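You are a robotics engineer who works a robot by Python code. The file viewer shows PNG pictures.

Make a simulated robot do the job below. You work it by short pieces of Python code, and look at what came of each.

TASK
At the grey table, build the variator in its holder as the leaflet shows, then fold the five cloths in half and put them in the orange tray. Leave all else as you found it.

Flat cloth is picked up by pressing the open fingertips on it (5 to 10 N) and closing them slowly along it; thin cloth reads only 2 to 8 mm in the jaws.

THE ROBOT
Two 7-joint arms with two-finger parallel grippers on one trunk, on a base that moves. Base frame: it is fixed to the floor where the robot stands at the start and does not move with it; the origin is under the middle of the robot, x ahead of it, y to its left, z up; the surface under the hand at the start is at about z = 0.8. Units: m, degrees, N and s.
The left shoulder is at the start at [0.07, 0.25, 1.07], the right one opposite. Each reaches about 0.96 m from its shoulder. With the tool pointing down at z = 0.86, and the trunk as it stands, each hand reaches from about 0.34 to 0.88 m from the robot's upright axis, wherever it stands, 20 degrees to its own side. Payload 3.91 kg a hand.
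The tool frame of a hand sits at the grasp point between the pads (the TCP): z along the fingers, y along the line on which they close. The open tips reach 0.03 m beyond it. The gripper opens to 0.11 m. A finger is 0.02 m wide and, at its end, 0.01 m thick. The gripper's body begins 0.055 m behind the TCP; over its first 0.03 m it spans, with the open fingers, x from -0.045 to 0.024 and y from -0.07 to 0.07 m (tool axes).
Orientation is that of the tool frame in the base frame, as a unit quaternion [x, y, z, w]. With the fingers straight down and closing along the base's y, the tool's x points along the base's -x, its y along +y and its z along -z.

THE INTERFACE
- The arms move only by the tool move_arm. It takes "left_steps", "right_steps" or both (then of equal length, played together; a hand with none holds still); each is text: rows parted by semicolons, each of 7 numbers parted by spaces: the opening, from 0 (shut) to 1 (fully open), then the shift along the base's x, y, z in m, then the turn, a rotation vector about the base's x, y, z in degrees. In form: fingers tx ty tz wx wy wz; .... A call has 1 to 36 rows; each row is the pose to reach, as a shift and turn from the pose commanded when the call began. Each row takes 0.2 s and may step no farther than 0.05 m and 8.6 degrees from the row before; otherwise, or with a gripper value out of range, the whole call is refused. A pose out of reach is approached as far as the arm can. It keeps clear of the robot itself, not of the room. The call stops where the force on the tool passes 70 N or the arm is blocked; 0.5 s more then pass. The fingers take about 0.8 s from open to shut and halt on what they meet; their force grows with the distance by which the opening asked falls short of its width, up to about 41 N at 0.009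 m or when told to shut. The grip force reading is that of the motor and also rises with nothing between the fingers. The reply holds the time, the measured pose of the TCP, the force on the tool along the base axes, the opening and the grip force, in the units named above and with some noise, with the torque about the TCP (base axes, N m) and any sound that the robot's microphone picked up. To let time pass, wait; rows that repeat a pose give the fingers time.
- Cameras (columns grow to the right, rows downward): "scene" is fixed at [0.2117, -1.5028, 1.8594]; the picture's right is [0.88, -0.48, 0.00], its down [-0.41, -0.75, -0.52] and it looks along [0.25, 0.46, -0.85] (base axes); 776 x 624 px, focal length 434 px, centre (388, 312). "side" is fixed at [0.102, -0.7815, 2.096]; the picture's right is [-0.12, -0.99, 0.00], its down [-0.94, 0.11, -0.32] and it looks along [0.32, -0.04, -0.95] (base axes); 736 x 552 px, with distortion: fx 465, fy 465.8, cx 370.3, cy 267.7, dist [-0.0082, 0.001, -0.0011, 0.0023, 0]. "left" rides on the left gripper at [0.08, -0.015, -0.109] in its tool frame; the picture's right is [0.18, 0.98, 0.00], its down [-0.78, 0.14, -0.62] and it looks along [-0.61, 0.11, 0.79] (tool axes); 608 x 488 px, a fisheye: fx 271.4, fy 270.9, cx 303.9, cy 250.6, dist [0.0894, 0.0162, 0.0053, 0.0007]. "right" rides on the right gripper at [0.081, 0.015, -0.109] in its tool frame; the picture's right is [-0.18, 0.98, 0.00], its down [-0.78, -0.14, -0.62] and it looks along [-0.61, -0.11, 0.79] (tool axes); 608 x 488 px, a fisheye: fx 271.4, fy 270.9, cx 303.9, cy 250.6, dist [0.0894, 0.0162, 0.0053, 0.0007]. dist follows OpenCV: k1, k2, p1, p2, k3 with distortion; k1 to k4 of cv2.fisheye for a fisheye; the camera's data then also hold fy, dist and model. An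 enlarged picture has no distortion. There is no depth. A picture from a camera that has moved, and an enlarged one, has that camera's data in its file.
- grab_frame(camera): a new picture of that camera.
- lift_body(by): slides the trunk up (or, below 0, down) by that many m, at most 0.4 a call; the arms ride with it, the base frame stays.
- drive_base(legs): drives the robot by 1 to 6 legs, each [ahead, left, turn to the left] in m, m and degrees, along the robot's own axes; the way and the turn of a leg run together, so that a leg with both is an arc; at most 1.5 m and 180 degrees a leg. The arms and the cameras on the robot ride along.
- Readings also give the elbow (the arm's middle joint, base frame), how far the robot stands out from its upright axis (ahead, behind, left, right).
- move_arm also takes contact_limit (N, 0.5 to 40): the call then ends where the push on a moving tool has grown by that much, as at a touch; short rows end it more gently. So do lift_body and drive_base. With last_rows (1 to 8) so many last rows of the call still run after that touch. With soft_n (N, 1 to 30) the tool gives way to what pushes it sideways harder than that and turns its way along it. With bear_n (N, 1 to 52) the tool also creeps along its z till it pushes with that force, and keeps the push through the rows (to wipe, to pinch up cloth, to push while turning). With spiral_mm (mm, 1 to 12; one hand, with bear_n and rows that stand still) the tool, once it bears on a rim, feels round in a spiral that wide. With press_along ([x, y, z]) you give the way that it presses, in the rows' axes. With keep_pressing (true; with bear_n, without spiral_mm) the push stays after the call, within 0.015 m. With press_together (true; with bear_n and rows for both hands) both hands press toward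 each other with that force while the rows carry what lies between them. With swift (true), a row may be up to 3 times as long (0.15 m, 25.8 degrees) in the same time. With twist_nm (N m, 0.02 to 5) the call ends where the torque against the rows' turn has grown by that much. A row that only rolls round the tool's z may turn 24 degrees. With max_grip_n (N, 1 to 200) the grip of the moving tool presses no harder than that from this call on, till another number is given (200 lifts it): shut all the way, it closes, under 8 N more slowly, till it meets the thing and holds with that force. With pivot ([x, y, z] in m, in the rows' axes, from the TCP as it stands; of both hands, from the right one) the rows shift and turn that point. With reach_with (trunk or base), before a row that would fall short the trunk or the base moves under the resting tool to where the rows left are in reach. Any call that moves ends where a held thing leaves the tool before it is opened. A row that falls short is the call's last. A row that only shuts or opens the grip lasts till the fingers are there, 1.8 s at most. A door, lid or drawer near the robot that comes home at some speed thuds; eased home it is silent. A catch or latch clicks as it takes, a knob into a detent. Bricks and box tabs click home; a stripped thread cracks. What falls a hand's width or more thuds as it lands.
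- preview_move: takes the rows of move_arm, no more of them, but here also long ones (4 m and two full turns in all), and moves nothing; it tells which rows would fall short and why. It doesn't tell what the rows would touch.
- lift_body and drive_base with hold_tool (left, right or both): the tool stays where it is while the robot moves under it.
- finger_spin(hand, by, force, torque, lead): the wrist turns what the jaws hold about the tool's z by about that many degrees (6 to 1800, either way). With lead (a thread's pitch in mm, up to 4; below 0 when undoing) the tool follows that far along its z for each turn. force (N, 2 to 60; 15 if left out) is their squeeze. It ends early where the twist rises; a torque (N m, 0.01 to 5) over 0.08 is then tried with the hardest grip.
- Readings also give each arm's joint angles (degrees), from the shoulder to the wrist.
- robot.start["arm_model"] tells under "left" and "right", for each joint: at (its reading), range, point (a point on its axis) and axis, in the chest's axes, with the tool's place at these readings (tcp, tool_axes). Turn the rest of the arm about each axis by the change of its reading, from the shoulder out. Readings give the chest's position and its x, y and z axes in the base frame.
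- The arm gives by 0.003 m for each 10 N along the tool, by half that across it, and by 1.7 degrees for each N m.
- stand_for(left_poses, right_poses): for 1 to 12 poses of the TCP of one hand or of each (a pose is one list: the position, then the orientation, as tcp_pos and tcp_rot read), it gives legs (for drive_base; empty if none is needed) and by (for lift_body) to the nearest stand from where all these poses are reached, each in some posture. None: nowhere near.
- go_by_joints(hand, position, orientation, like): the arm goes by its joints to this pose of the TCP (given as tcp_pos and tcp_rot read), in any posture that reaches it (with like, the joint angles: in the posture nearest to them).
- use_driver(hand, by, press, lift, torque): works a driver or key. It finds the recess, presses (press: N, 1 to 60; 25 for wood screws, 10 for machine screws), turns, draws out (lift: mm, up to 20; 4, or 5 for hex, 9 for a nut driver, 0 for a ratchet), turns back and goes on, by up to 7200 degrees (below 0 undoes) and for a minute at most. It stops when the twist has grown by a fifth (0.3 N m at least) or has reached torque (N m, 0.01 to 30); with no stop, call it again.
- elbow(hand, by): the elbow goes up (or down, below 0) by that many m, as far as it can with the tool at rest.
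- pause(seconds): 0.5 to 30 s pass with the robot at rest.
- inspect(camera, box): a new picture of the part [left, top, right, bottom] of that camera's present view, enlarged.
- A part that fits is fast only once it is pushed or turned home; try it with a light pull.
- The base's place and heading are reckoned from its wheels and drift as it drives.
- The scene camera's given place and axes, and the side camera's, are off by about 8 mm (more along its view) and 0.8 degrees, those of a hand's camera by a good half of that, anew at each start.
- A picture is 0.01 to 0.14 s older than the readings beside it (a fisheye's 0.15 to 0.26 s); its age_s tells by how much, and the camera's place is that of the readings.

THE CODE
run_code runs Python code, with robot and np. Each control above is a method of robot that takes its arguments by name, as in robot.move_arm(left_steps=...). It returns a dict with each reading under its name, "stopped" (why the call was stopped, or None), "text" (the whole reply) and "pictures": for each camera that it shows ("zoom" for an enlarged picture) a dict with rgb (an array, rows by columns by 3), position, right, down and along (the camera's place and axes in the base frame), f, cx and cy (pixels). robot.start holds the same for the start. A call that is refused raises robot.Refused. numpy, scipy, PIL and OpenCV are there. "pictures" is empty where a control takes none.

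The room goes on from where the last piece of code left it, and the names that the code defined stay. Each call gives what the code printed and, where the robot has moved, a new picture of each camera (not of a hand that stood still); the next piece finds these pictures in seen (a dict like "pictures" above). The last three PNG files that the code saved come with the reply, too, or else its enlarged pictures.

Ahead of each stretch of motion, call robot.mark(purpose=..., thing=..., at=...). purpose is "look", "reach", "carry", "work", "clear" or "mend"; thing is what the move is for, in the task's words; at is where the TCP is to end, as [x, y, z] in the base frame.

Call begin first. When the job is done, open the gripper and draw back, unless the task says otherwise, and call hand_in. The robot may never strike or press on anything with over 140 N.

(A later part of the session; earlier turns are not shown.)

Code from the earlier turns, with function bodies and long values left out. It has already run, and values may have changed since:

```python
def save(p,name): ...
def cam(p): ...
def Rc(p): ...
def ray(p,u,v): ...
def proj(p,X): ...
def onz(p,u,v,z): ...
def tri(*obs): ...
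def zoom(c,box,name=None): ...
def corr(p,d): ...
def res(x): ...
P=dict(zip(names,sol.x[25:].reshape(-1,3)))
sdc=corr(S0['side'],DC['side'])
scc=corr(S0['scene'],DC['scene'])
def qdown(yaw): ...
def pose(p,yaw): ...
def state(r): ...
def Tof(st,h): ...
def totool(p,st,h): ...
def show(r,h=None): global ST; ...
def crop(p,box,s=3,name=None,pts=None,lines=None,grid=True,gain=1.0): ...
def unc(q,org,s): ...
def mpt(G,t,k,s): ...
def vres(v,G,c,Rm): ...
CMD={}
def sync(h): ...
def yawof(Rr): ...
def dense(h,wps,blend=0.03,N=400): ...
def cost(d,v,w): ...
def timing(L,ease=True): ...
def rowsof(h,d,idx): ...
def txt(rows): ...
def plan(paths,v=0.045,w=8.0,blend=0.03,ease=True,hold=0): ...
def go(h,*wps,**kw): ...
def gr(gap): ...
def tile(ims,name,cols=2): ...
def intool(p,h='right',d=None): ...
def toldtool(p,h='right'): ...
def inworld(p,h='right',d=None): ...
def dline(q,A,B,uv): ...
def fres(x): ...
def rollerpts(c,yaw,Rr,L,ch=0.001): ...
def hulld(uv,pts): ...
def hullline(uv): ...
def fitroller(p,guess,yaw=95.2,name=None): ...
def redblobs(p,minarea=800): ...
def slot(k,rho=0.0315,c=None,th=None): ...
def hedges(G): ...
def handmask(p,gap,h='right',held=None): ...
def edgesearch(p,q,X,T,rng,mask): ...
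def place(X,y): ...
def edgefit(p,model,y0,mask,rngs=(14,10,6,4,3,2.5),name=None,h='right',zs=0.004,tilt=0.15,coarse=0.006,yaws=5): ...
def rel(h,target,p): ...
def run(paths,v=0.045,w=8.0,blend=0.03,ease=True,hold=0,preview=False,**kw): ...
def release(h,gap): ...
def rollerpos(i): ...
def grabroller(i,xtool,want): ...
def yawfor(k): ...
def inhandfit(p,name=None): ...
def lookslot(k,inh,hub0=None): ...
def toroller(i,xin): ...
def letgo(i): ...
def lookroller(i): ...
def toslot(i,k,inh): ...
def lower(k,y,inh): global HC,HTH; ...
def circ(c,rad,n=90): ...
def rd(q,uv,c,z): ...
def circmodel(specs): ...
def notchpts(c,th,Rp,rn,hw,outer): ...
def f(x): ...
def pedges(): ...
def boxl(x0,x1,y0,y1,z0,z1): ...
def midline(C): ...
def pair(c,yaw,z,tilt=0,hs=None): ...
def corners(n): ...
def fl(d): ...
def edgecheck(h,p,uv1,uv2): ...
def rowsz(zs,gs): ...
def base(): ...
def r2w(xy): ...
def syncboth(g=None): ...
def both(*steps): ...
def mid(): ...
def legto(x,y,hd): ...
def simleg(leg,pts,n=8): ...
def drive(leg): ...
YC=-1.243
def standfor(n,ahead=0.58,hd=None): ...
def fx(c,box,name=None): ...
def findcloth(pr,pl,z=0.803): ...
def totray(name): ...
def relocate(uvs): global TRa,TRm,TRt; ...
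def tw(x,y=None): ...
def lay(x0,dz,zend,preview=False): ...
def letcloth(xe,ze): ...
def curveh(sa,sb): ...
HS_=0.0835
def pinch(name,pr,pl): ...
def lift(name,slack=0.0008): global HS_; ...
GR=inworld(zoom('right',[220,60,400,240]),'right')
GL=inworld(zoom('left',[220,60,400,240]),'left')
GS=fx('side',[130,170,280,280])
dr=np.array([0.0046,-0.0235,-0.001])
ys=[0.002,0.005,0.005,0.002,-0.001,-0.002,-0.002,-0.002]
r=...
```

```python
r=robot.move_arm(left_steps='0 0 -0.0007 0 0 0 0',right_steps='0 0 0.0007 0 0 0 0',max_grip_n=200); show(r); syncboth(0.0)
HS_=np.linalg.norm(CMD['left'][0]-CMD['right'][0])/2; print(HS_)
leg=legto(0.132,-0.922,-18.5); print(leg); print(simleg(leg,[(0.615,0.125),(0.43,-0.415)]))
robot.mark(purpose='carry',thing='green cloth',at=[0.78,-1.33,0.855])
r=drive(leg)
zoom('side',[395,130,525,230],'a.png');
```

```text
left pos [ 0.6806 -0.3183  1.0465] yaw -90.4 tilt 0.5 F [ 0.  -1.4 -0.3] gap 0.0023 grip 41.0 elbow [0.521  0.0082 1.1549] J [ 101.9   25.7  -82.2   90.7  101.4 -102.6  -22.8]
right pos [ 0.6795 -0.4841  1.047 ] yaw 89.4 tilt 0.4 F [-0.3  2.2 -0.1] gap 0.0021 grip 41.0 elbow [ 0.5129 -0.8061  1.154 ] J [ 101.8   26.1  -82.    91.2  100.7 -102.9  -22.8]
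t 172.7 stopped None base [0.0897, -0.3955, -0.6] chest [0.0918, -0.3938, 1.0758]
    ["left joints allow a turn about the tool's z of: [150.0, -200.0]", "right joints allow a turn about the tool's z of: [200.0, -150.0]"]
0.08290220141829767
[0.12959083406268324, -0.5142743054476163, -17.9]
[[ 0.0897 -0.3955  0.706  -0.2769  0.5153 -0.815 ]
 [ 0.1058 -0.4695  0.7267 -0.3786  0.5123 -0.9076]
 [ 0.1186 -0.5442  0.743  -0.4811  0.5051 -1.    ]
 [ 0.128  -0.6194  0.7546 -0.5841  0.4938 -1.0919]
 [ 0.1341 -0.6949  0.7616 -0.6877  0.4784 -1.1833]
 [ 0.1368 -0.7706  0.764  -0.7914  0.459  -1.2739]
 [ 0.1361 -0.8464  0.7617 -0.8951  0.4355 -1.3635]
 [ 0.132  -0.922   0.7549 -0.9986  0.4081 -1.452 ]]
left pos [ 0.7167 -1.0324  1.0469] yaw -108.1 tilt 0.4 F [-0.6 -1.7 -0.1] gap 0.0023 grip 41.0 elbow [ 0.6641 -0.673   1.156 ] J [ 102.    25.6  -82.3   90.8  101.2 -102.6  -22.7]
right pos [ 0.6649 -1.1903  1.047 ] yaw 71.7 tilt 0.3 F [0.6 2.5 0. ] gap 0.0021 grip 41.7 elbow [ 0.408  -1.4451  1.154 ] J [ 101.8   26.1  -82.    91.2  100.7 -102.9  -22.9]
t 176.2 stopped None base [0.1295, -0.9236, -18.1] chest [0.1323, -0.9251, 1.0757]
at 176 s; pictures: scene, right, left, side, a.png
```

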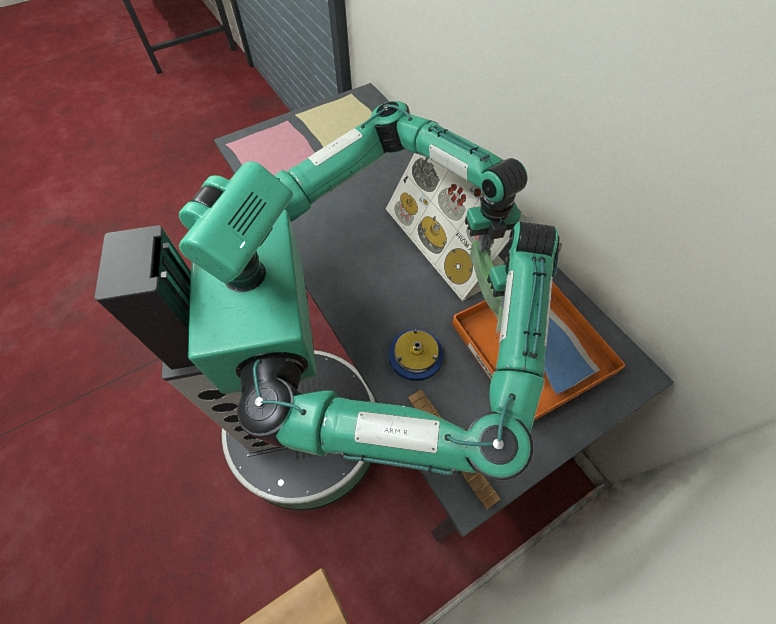

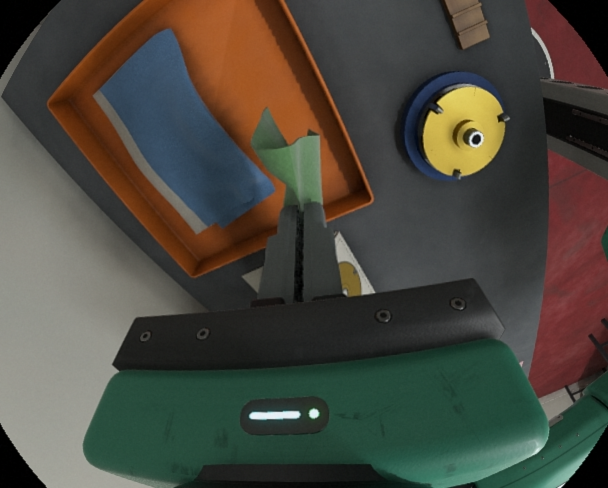

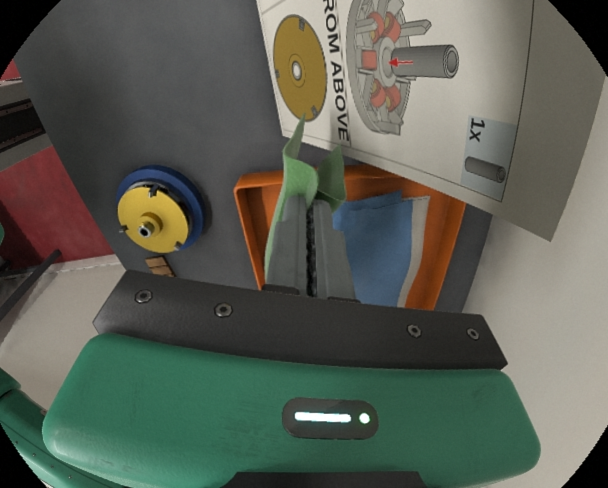

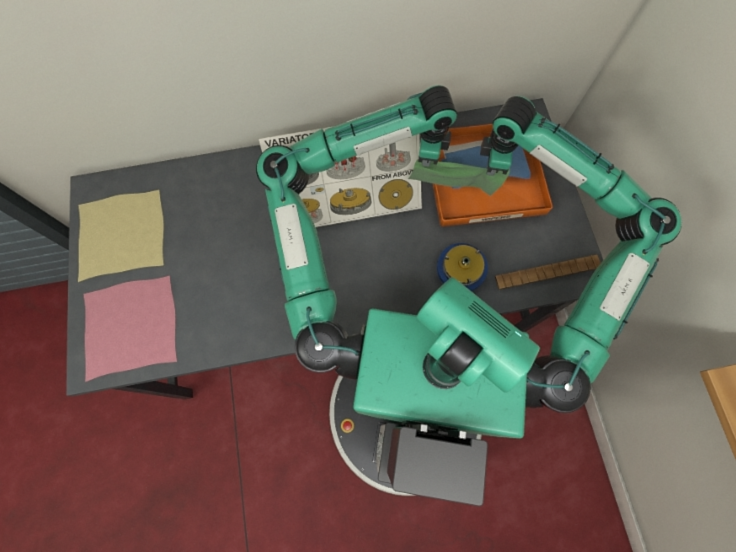

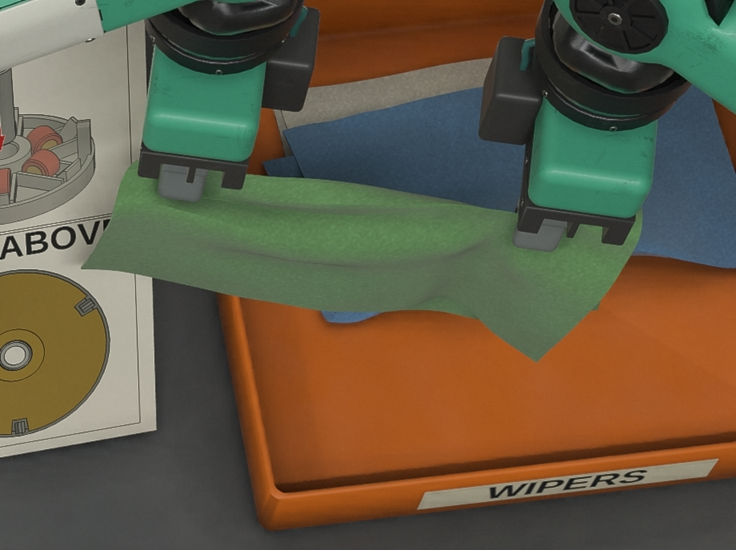

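```python
relocate([(475,139),(374,202),(196,277),(47,104)])
ql=inworld(seen['left'],'left'); print('leaflet corner',onz(ql,552,241,1.063),'expected',tw(0.852,-1.01))
print('leaflet now',tri((scc,527,217),(sdc,419,113))[0],P['_lTR'])
yw=-1+TRa; YG=YC+0.004
a=both((tw(0.68,-1.2),-8+TRa,1.03,0,0),(tw(0.676,YG),yw,0.99,0,0),(tw(0.676,YG),yw,0.953,0,0),(tw(0.715,YG),yw,0.922,-3,0),(tw(0.755,YG),yw,0.885,-6,0),(tw(0.795,YG),yw,0.862,-8,0))
run(a,v=0.03,w=5,preview=True);
```

```text
shift [-0.0215 -0.016 ] turn -1.5471677217812443 res 0.00499579804108552
leaflet corner [ 0.8384 -1.0315  1.063 ] expected [ 0.8344 -1.0285]
leaflet now [ 0.8584 -1.0007  1.0663] [ 0.8592 -1.0001  1.0652]
13 rows; every row is in reach
at 177 s; pictures: scene, side
```

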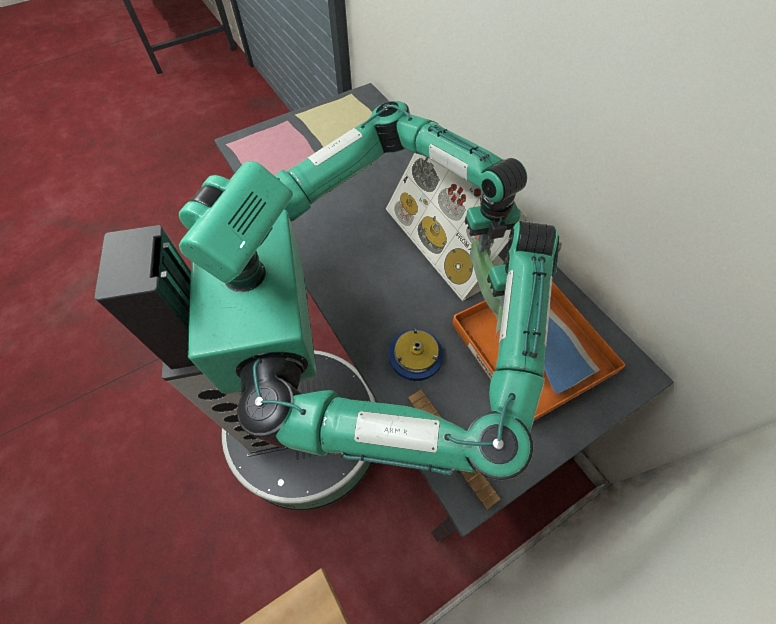

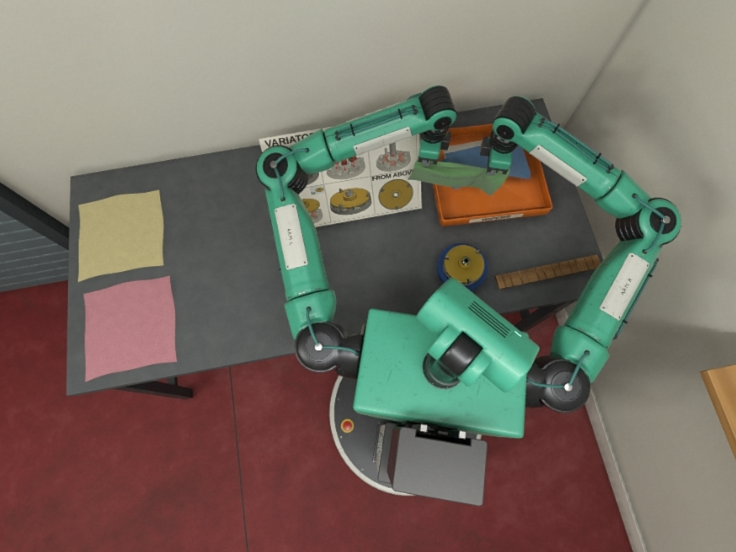

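```python
YG=-1.232; HS_=0.0825
run(both((tw(0.685,-1.2),-8+TRa,1.03,0,0),(tw(0.674,YG),yw,0.995,0,0),(tw(0.674,YG),yw,0.957,0,0)),v=0.03,w=5,blend=[0.03,0.015])
r=run(both((tw(0.712,YG),yw,0.928,-3,0),(tw(0.745,YG),yw,0.895,-6,0)),v=0.014,blend=0.02,hold=1)
zoom('right',[180,50,480,300],'b.png'); zoom('left',[130,70,430,300],'c.png');
```

```text
left pos [ 0.6542 -1.1636  0.9564] yaw -92.9 tilt 0.2 F [-0.2 -0.2 -0.3] gap 0.0023 grip 41.0 elbow [ 0.661 -0.792  1.121] J [ 96.3   8.8 -87.4  85.1  95.6 -94.1   2. ]
right pos [ 0.647  -1.3279  0.9561] yaw 87.2 tilt 0.1 F [0.1 1.  0.2] gap 0.0021 grip 41.3 elbow [ 0.3309 -1.52    1.0951] J [ 93.1  42.1 -83.5  95.1  92.8 -98.  -52.2]
t 180.1 stopped None base [0.1295, -0.9235, -18.1] chest [0.1321, -0.9256, 1.0758]
    ["left joints allow a turn about the tool's z of: [170.0, -170.0]", "right joints allow a turn about the tool's z of: [220.0, -120.0]"]
left pos [ 0.7254 -1.1643  0.8954] yaw -92.8 tilt 5.6 F [-0.1 -2.2  0. ] gap 0.0023 grip 41.1 elbow [ 0.6621 -0.8012  1.083 ] J [ 90.5   7.5 -89.3  70.3  95.4 -92.1 -11.7]
right pos [ 0.7173 -1.33    0.8956] yaw 87.2 tilt 5.8 F [-0.4  2.8  0.4] gap 0.0021 grip 40.6 elbow [ 0.391 -1.474  1.074] J [ 88.9  31.3 -86.7  75.7  91.2 -97.2 -61. ]
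t 182.9 stopped None base [0.1295, -0.9235, -18.1] chest [0.1326, -0.9254, 1.0787]
    ["left joints allow a turn about the tool's z of: [160.0, -180.0]", "right joints allow a turn about the tool's z of: [230.0, -110.0]"]
at 183 s; pictures: scene, right, left, side, b.png, c.png
```

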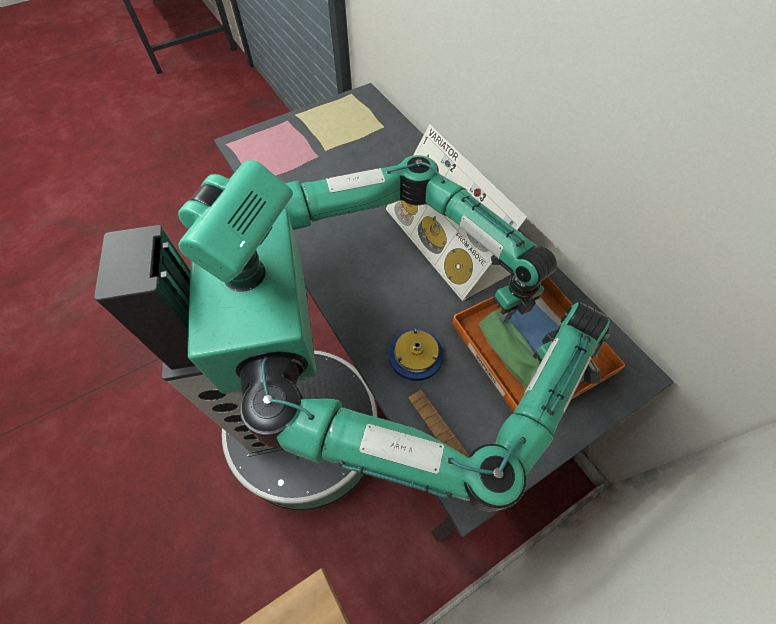

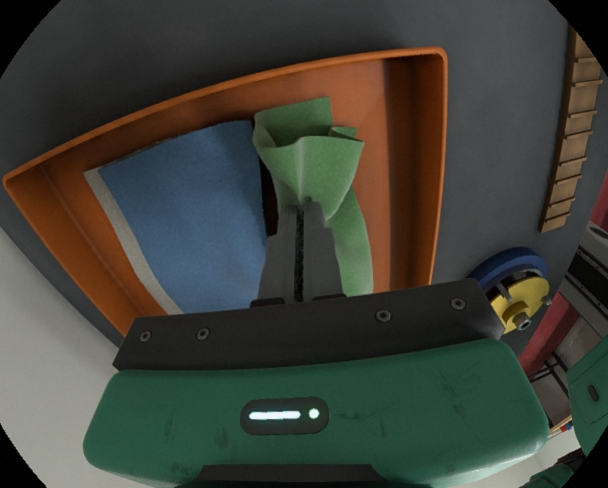

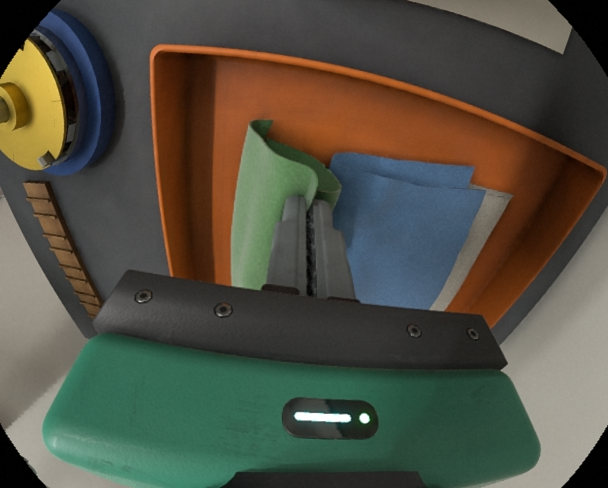

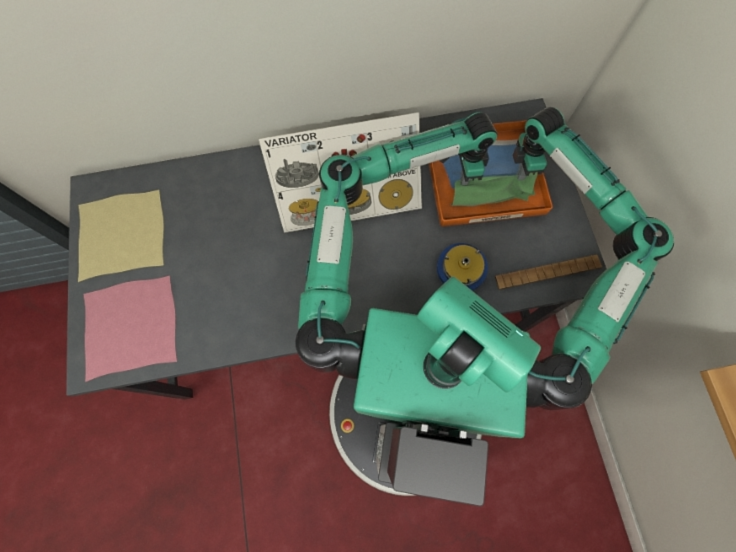

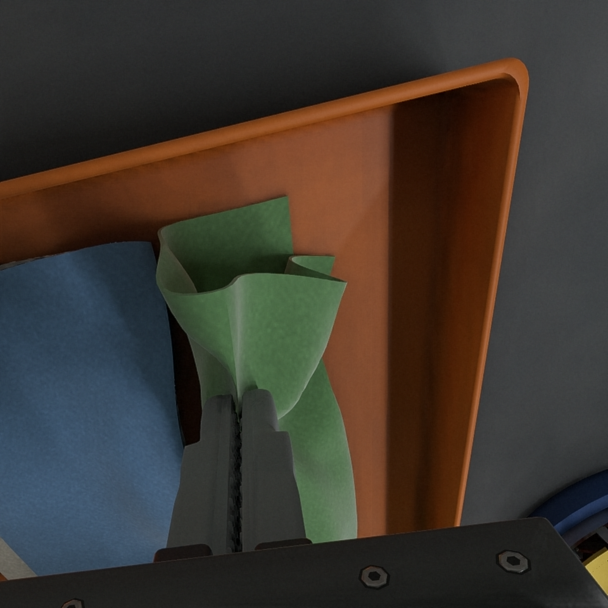

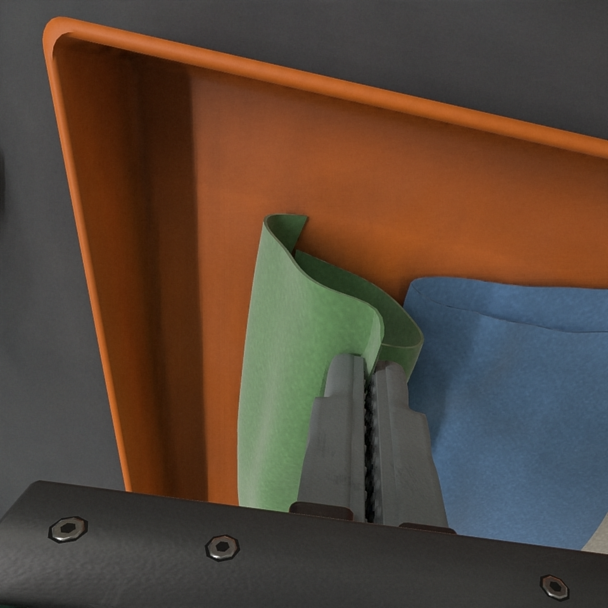

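```python
HS_=0.0815
r=run(both((tw(0.77,YG),yw,0.898,-7,0),(tw(0.795,YG),yw,0.896,-8,0)),v=0.012,blend=0.01,hold=1)
zoom('right',[200,70,460,300],'b.png'); zoom('left',[150,70,410,300],'c.png'); zoom('side',[435,140,555,225],'a.png');
```

```text
left pos [ 0.7755 -1.1674  0.8963] yaw -92.9 tilt 7.9 F [ 0.1 -0.6 -0.2] gap 0.0023 grip 41.1 elbow [ 0.6562 -0.8241  1.0787] J [ 89.9   4.2 -88.1  56.8  95.9 -94.3 -21.8]
right pos [ 0.7682 -1.3305  0.896 ] yaw 87.1 tilt 7.7 F [-0.1  1.   0.4] gap 0.0021 grip 41.3 elbow [ 0.4319 -1.4289  1.075 ] J [ 89.2  22.6 -86.7  59.6  90.5 -99.2 -68.1]
t 184.9 stopped None base [0.1295, -0.9235, -18.1] chest [0.1329, -0.9253, 1.0787]
    ["left joints allow a turn about the tool's z of: [150.0, -190.0]", "right joints allow a turn about the tool's z of: [240.0, -100.0]"]
at 185 s; pictures: scene, right, left, side, b.png, c.png, a.png
```

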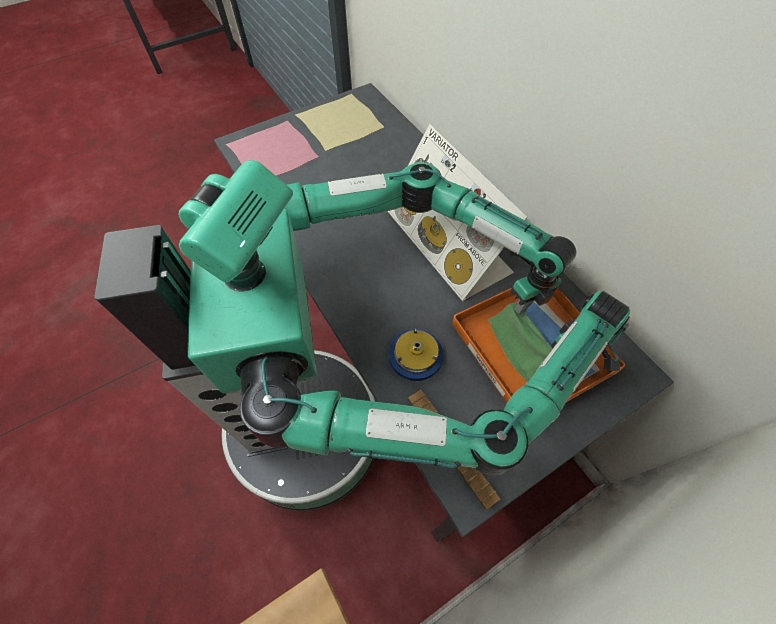

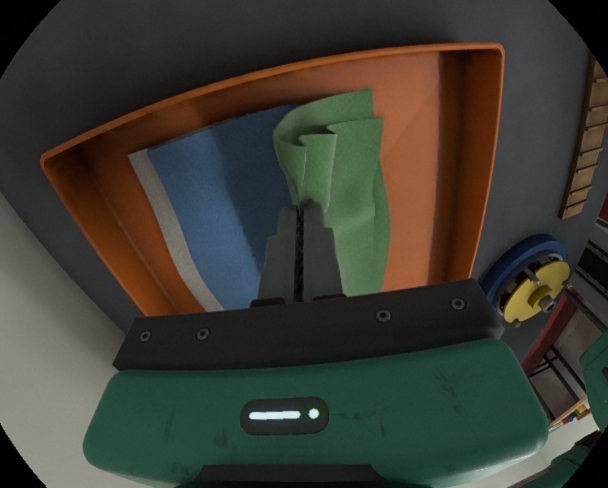

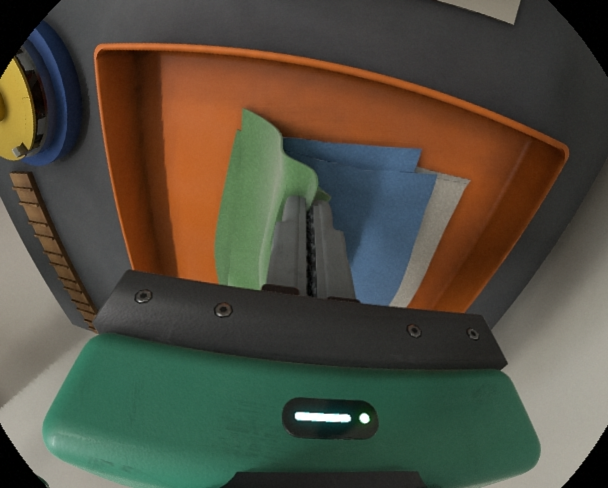

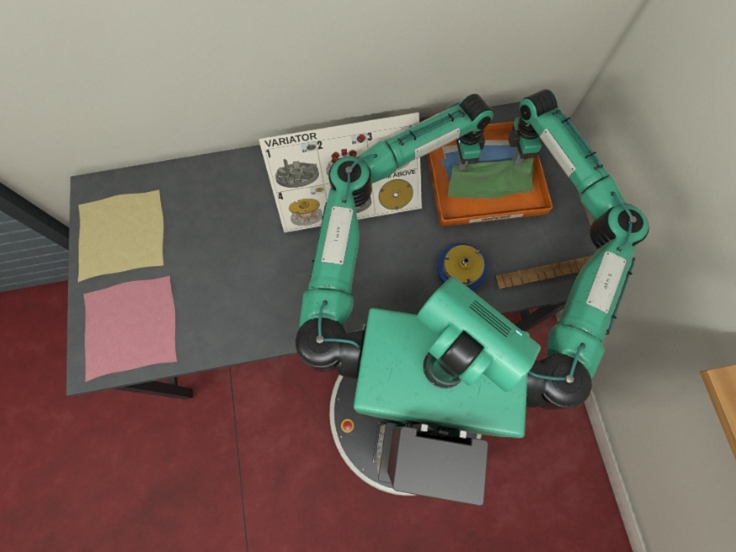

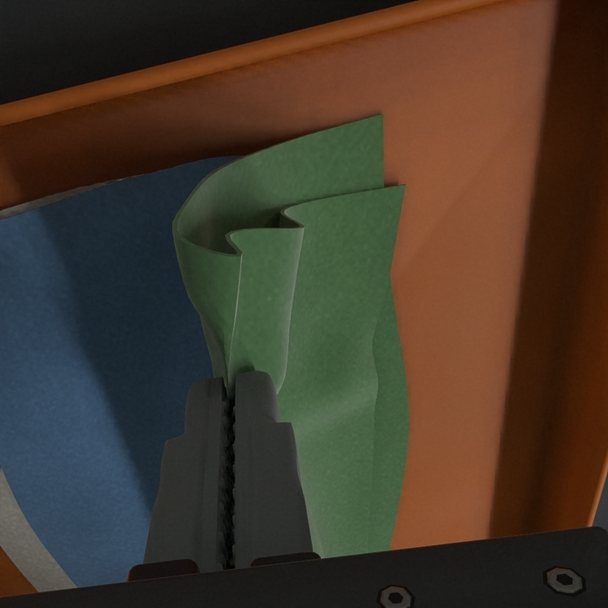

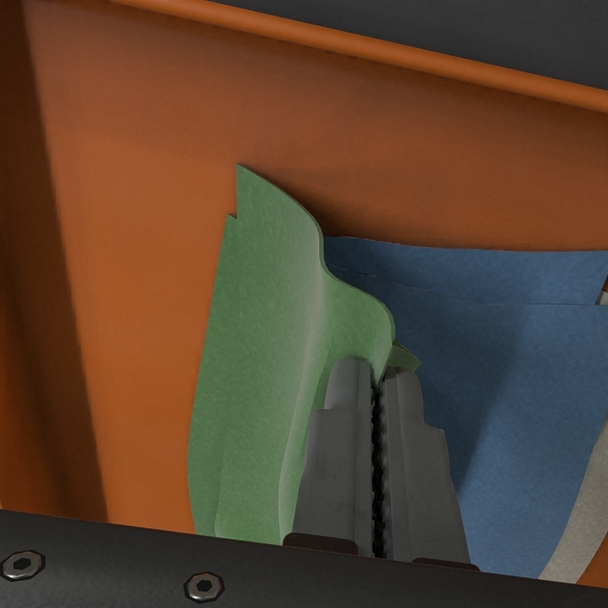

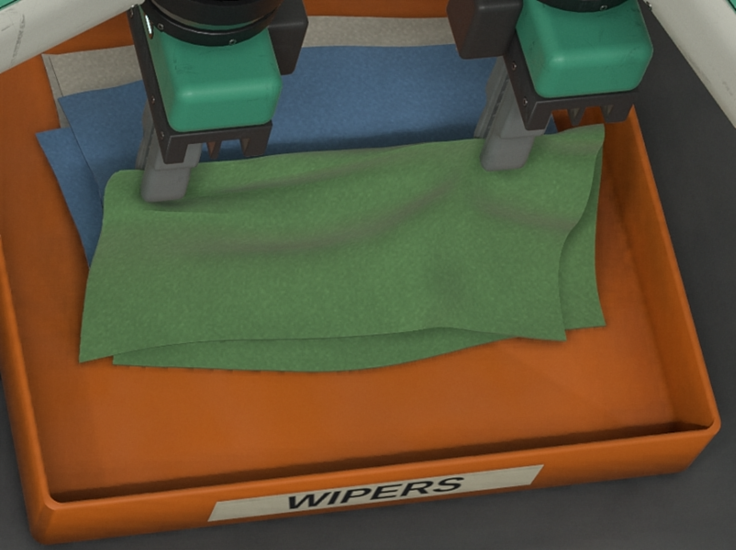

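```python
import inspect as _i
zoom('side',[415,110,565,230],'a.png'); zoom('right',[100,40,480,340],'b.png'); zoom('left',[120,40,500,340],'c.png')
run(both((tw(0.81,YG),yw,0.878,-8,0),(tw(0.822,YG),yw,0.863,-8,0)),v=0.012,preview=True)
```

```text
5 rows; every row is in reach
at 185 s; pictures: scene, side, a.png, b.png, c.png
```

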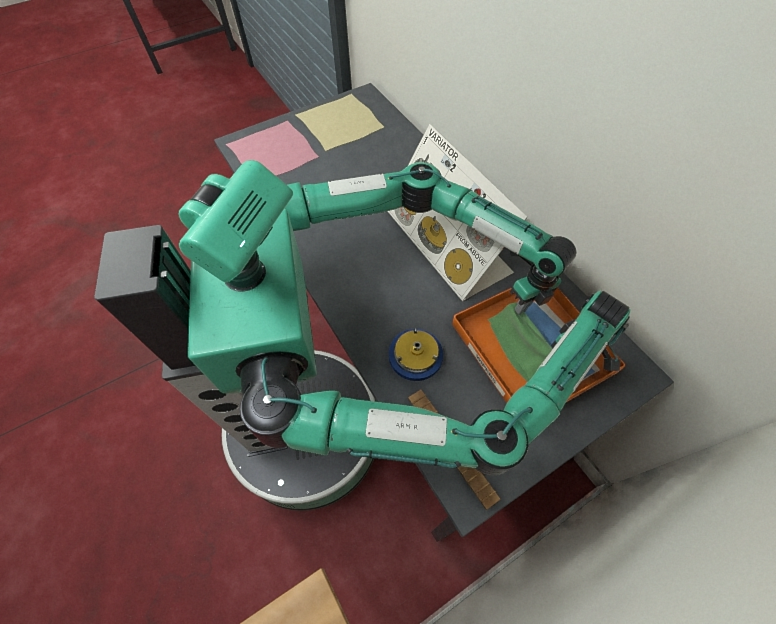

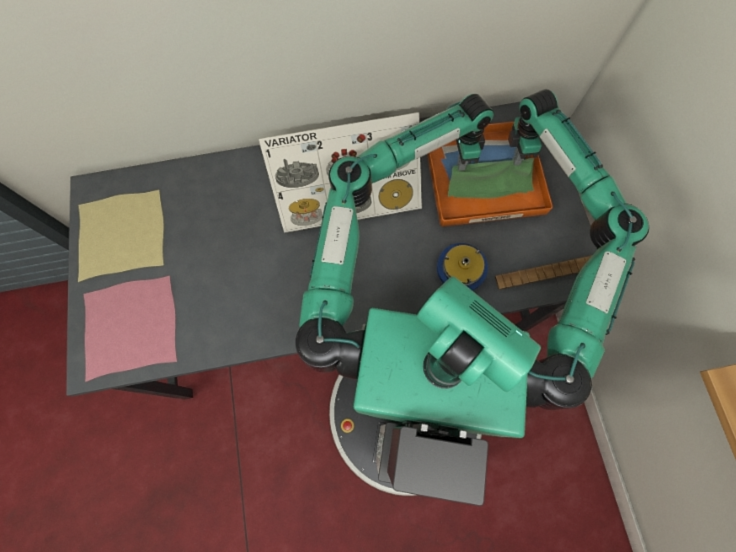

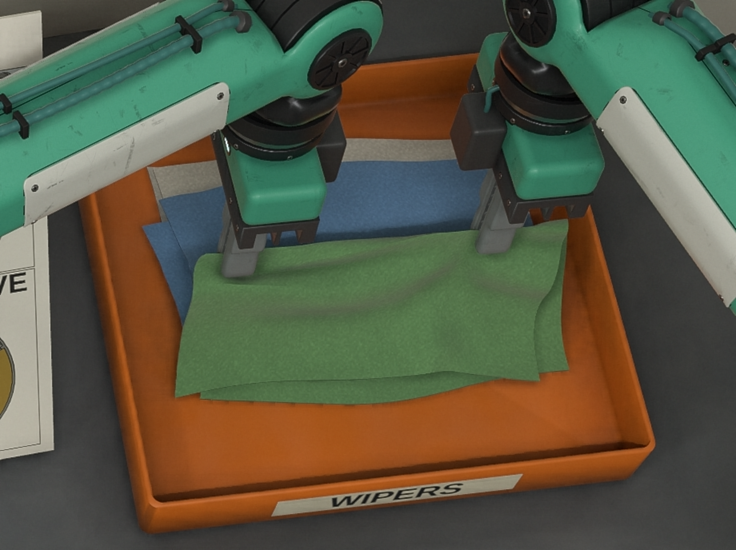

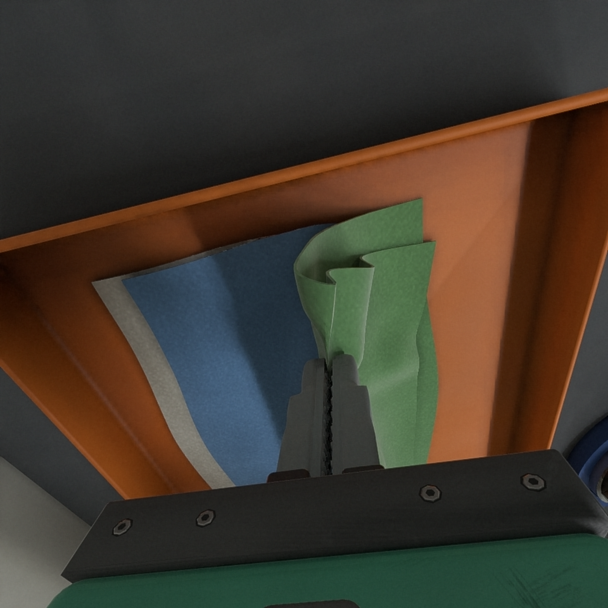

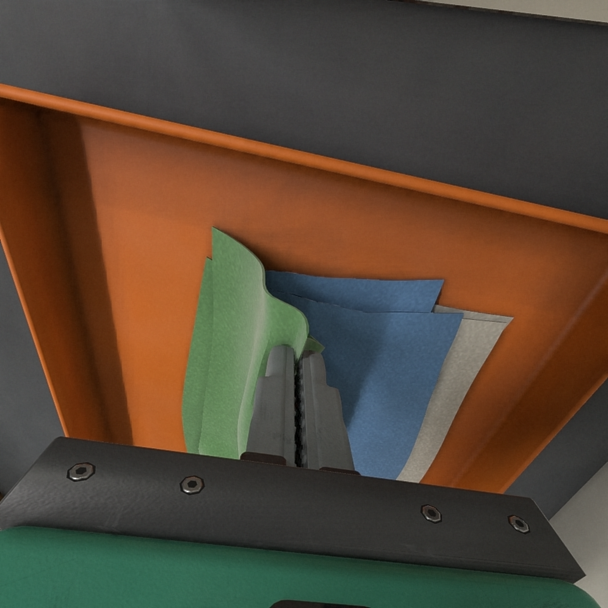

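```python
robot.mark(purpose='carry',thing='green cloth',at=[*(tw(0.826,YG)-[0,0.08]),0.862])
r=run(both((tw(0.812,YG),yw,0.878,-8,0),(tw(0.826,YG),yw,0.862,-8,0)),v=0.010,blend=0.008,hold=2)
zoom('side',[415,110,565,230],'a.png'); zoom('right',[130,70,450,310],'b.png'); zoom('left',[150,70,470,310],'c.png')
```

```text
left pos [ 0.8061 -1.1685  0.8616] yaw -92.9 tilt 7.9 F [ 0.2 -0.7 -0.2] gap 0.0023 grip 41.1 elbow [ 0.6488 -0.8419  1.061 ] J [ 87.3   1.3 -88.7  47.6  93.8 -92.6 -28.4]
right pos [ 0.799  -1.3303  0.8616] yaw 87.1 tilt 7.7 F [-0.1  0.7  0.9] gap 0.0021 grip 41.3 elbow [ 0.455 -1.395  1.059] J [ 86.9  16.8 -87.1  48.3  88.4 -96.7 -73.7]
t 186.9 stopped None base [0.1295, -0.9235, -18.1] chest [0.1331, -0.9252, 1.0788]
    ["left joints allow a turn about the tool's z of: [140.0, -200.0]", "right joints allow a turn about the tool's z of: [240.0, -90.0]"]
at 187 s; pictures: scene, right, left, side, a.png, b.png, c.png
```

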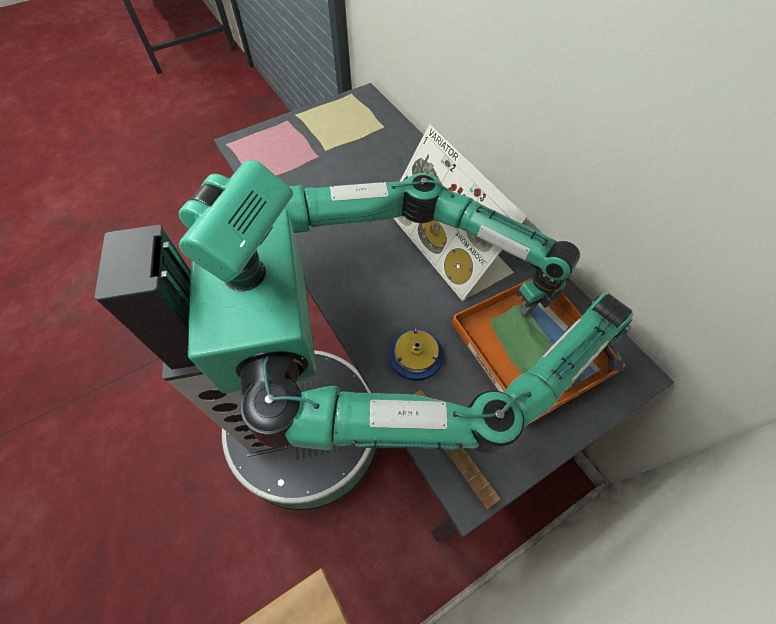

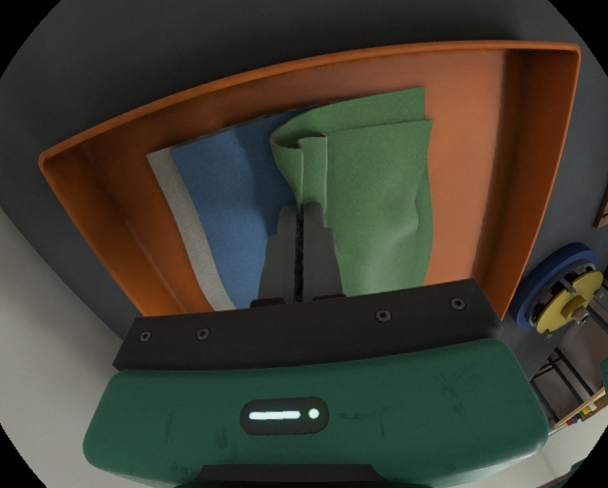

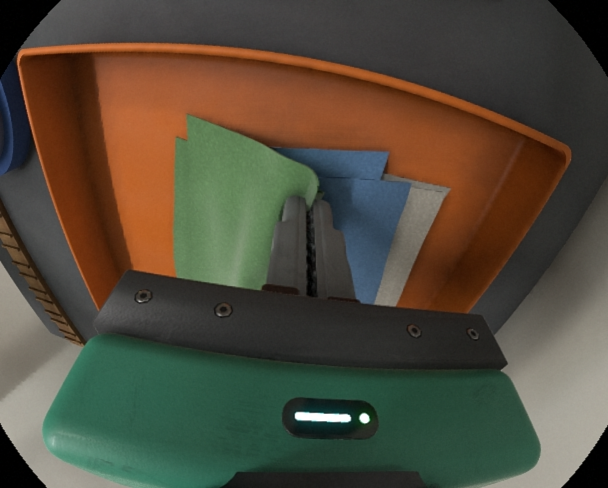

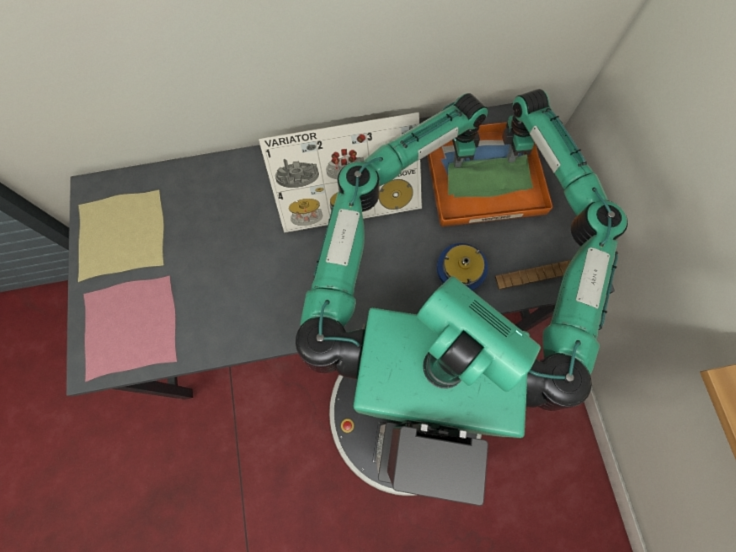

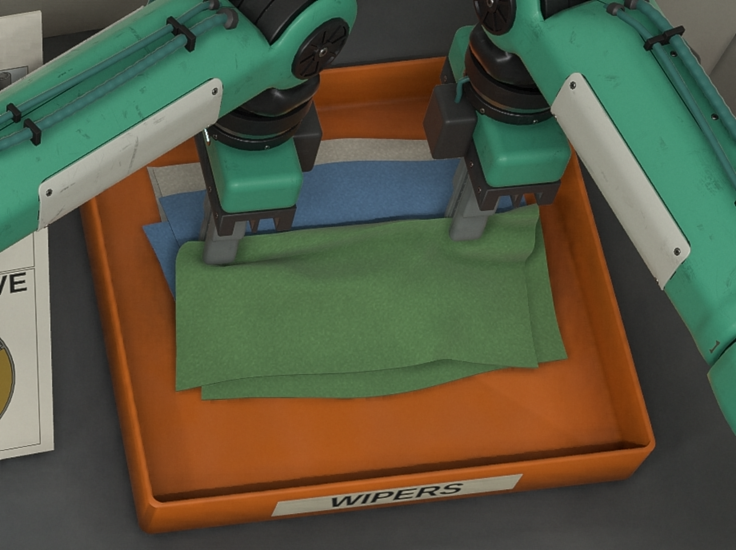

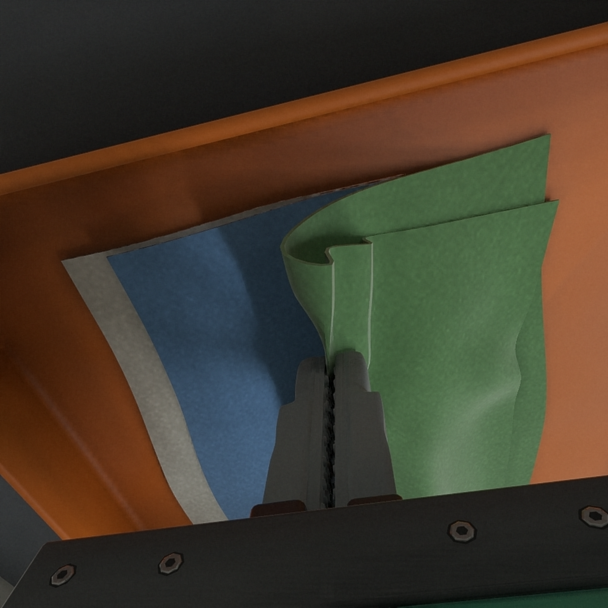

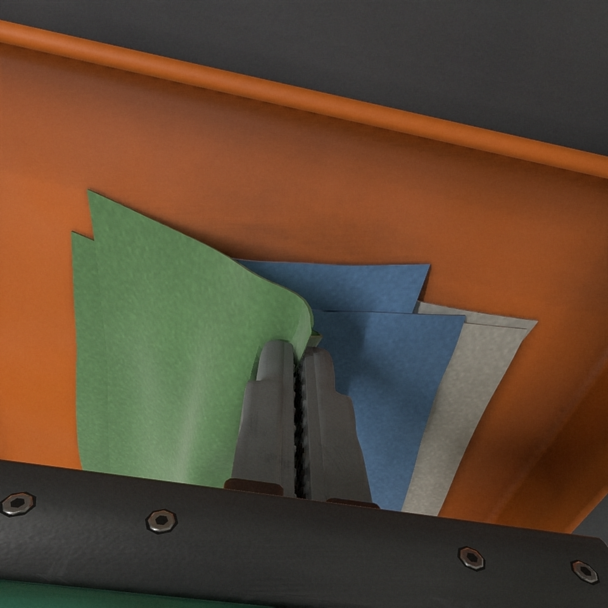

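```python
robot.mark(purpose='clear',thing='green cloth',at=[*(tw(0.826,YG)-[0,0.08]),0.90])
r=run(both((tw(0.826,YG),yw,0.865,-8,gr(0.018))),ease=False)
r=run(both((tw(0.829,YG),yw,0.885,-8,gr(0.02)),(tw(0.80,YG),yw,0.93,-6,gr(0.03))),v=0.022,blend=0.015,hold=2)
zoom('side',[415,110,565,230],'a.png'); zoom('right',[130,70,450,310],'b.png'); zoom('left',[150,70,470,310],'c.png')
```

```text
left pos [ 0.8049 -1.1688  0.8647] yaw -92.9 tilt 7.9 F [ 0.4  0.1 -0.1] gap 0.0182 grip 0.0 elbow [ 0.6489 -0.8419  1.062 ] J [ 87.5   1.4 -88.6  47.9  93.9 -92.9 -28.1]
right pos [ 0.7986 -1.3319  0.8652] yaw 87.1 tilt 8.2 F [0.  0.3 0.5] gap 0.0181 grip 0.0 elbow [ 0.4549 -1.394   1.0598] J [ 87.1  16.7 -86.9  47.8  88.7 -97.4 -74.1]
t 188.4 stopped None base [0.1295, -0.9235, -18.1] chest [0.133, -0.9254, 1.0787]
    ["left joints allow a turn about the tool's z of: [140.0, -200.0]", "right joints allow a turn about the tool's z of: [240.0, -90.0]"]
left pos [ 0.7803 -1.1674  0.9299] yaw -92.9 tilt 6.0 F [ 0.2  0.1 -0.2] gap 0.0285 grip 0.1 elbow [ 0.655  -0.824   1.1011] J [ 93.8   4.2 -88.7  56.7  97.6 -95.4 -21.7]
right pos [ 0.7719 -1.3302  0.9298] yaw 87.2 tilt 6.1 F [-0.3  0.4  0.3] gap 0.0283 grip 0.0 elbow [ 0.431  -1.4289  1.093 ] J [  92.9   22.6  -87.3   59.6   92.4 -100.1  -68.1]
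t 190.1 stopped None base [0.1295, -0.9235, -18.1] chest [0.1329, -0.9252, 1.0734]
    ["left joints allow a turn about the tool's z of: [150.0, -190.0]", "right joints allow a turn about the tool's z of: [240.0, -100.0]"]
at 190 s; pictures: scene, right, left, side, a.png, b.png, c.png
```

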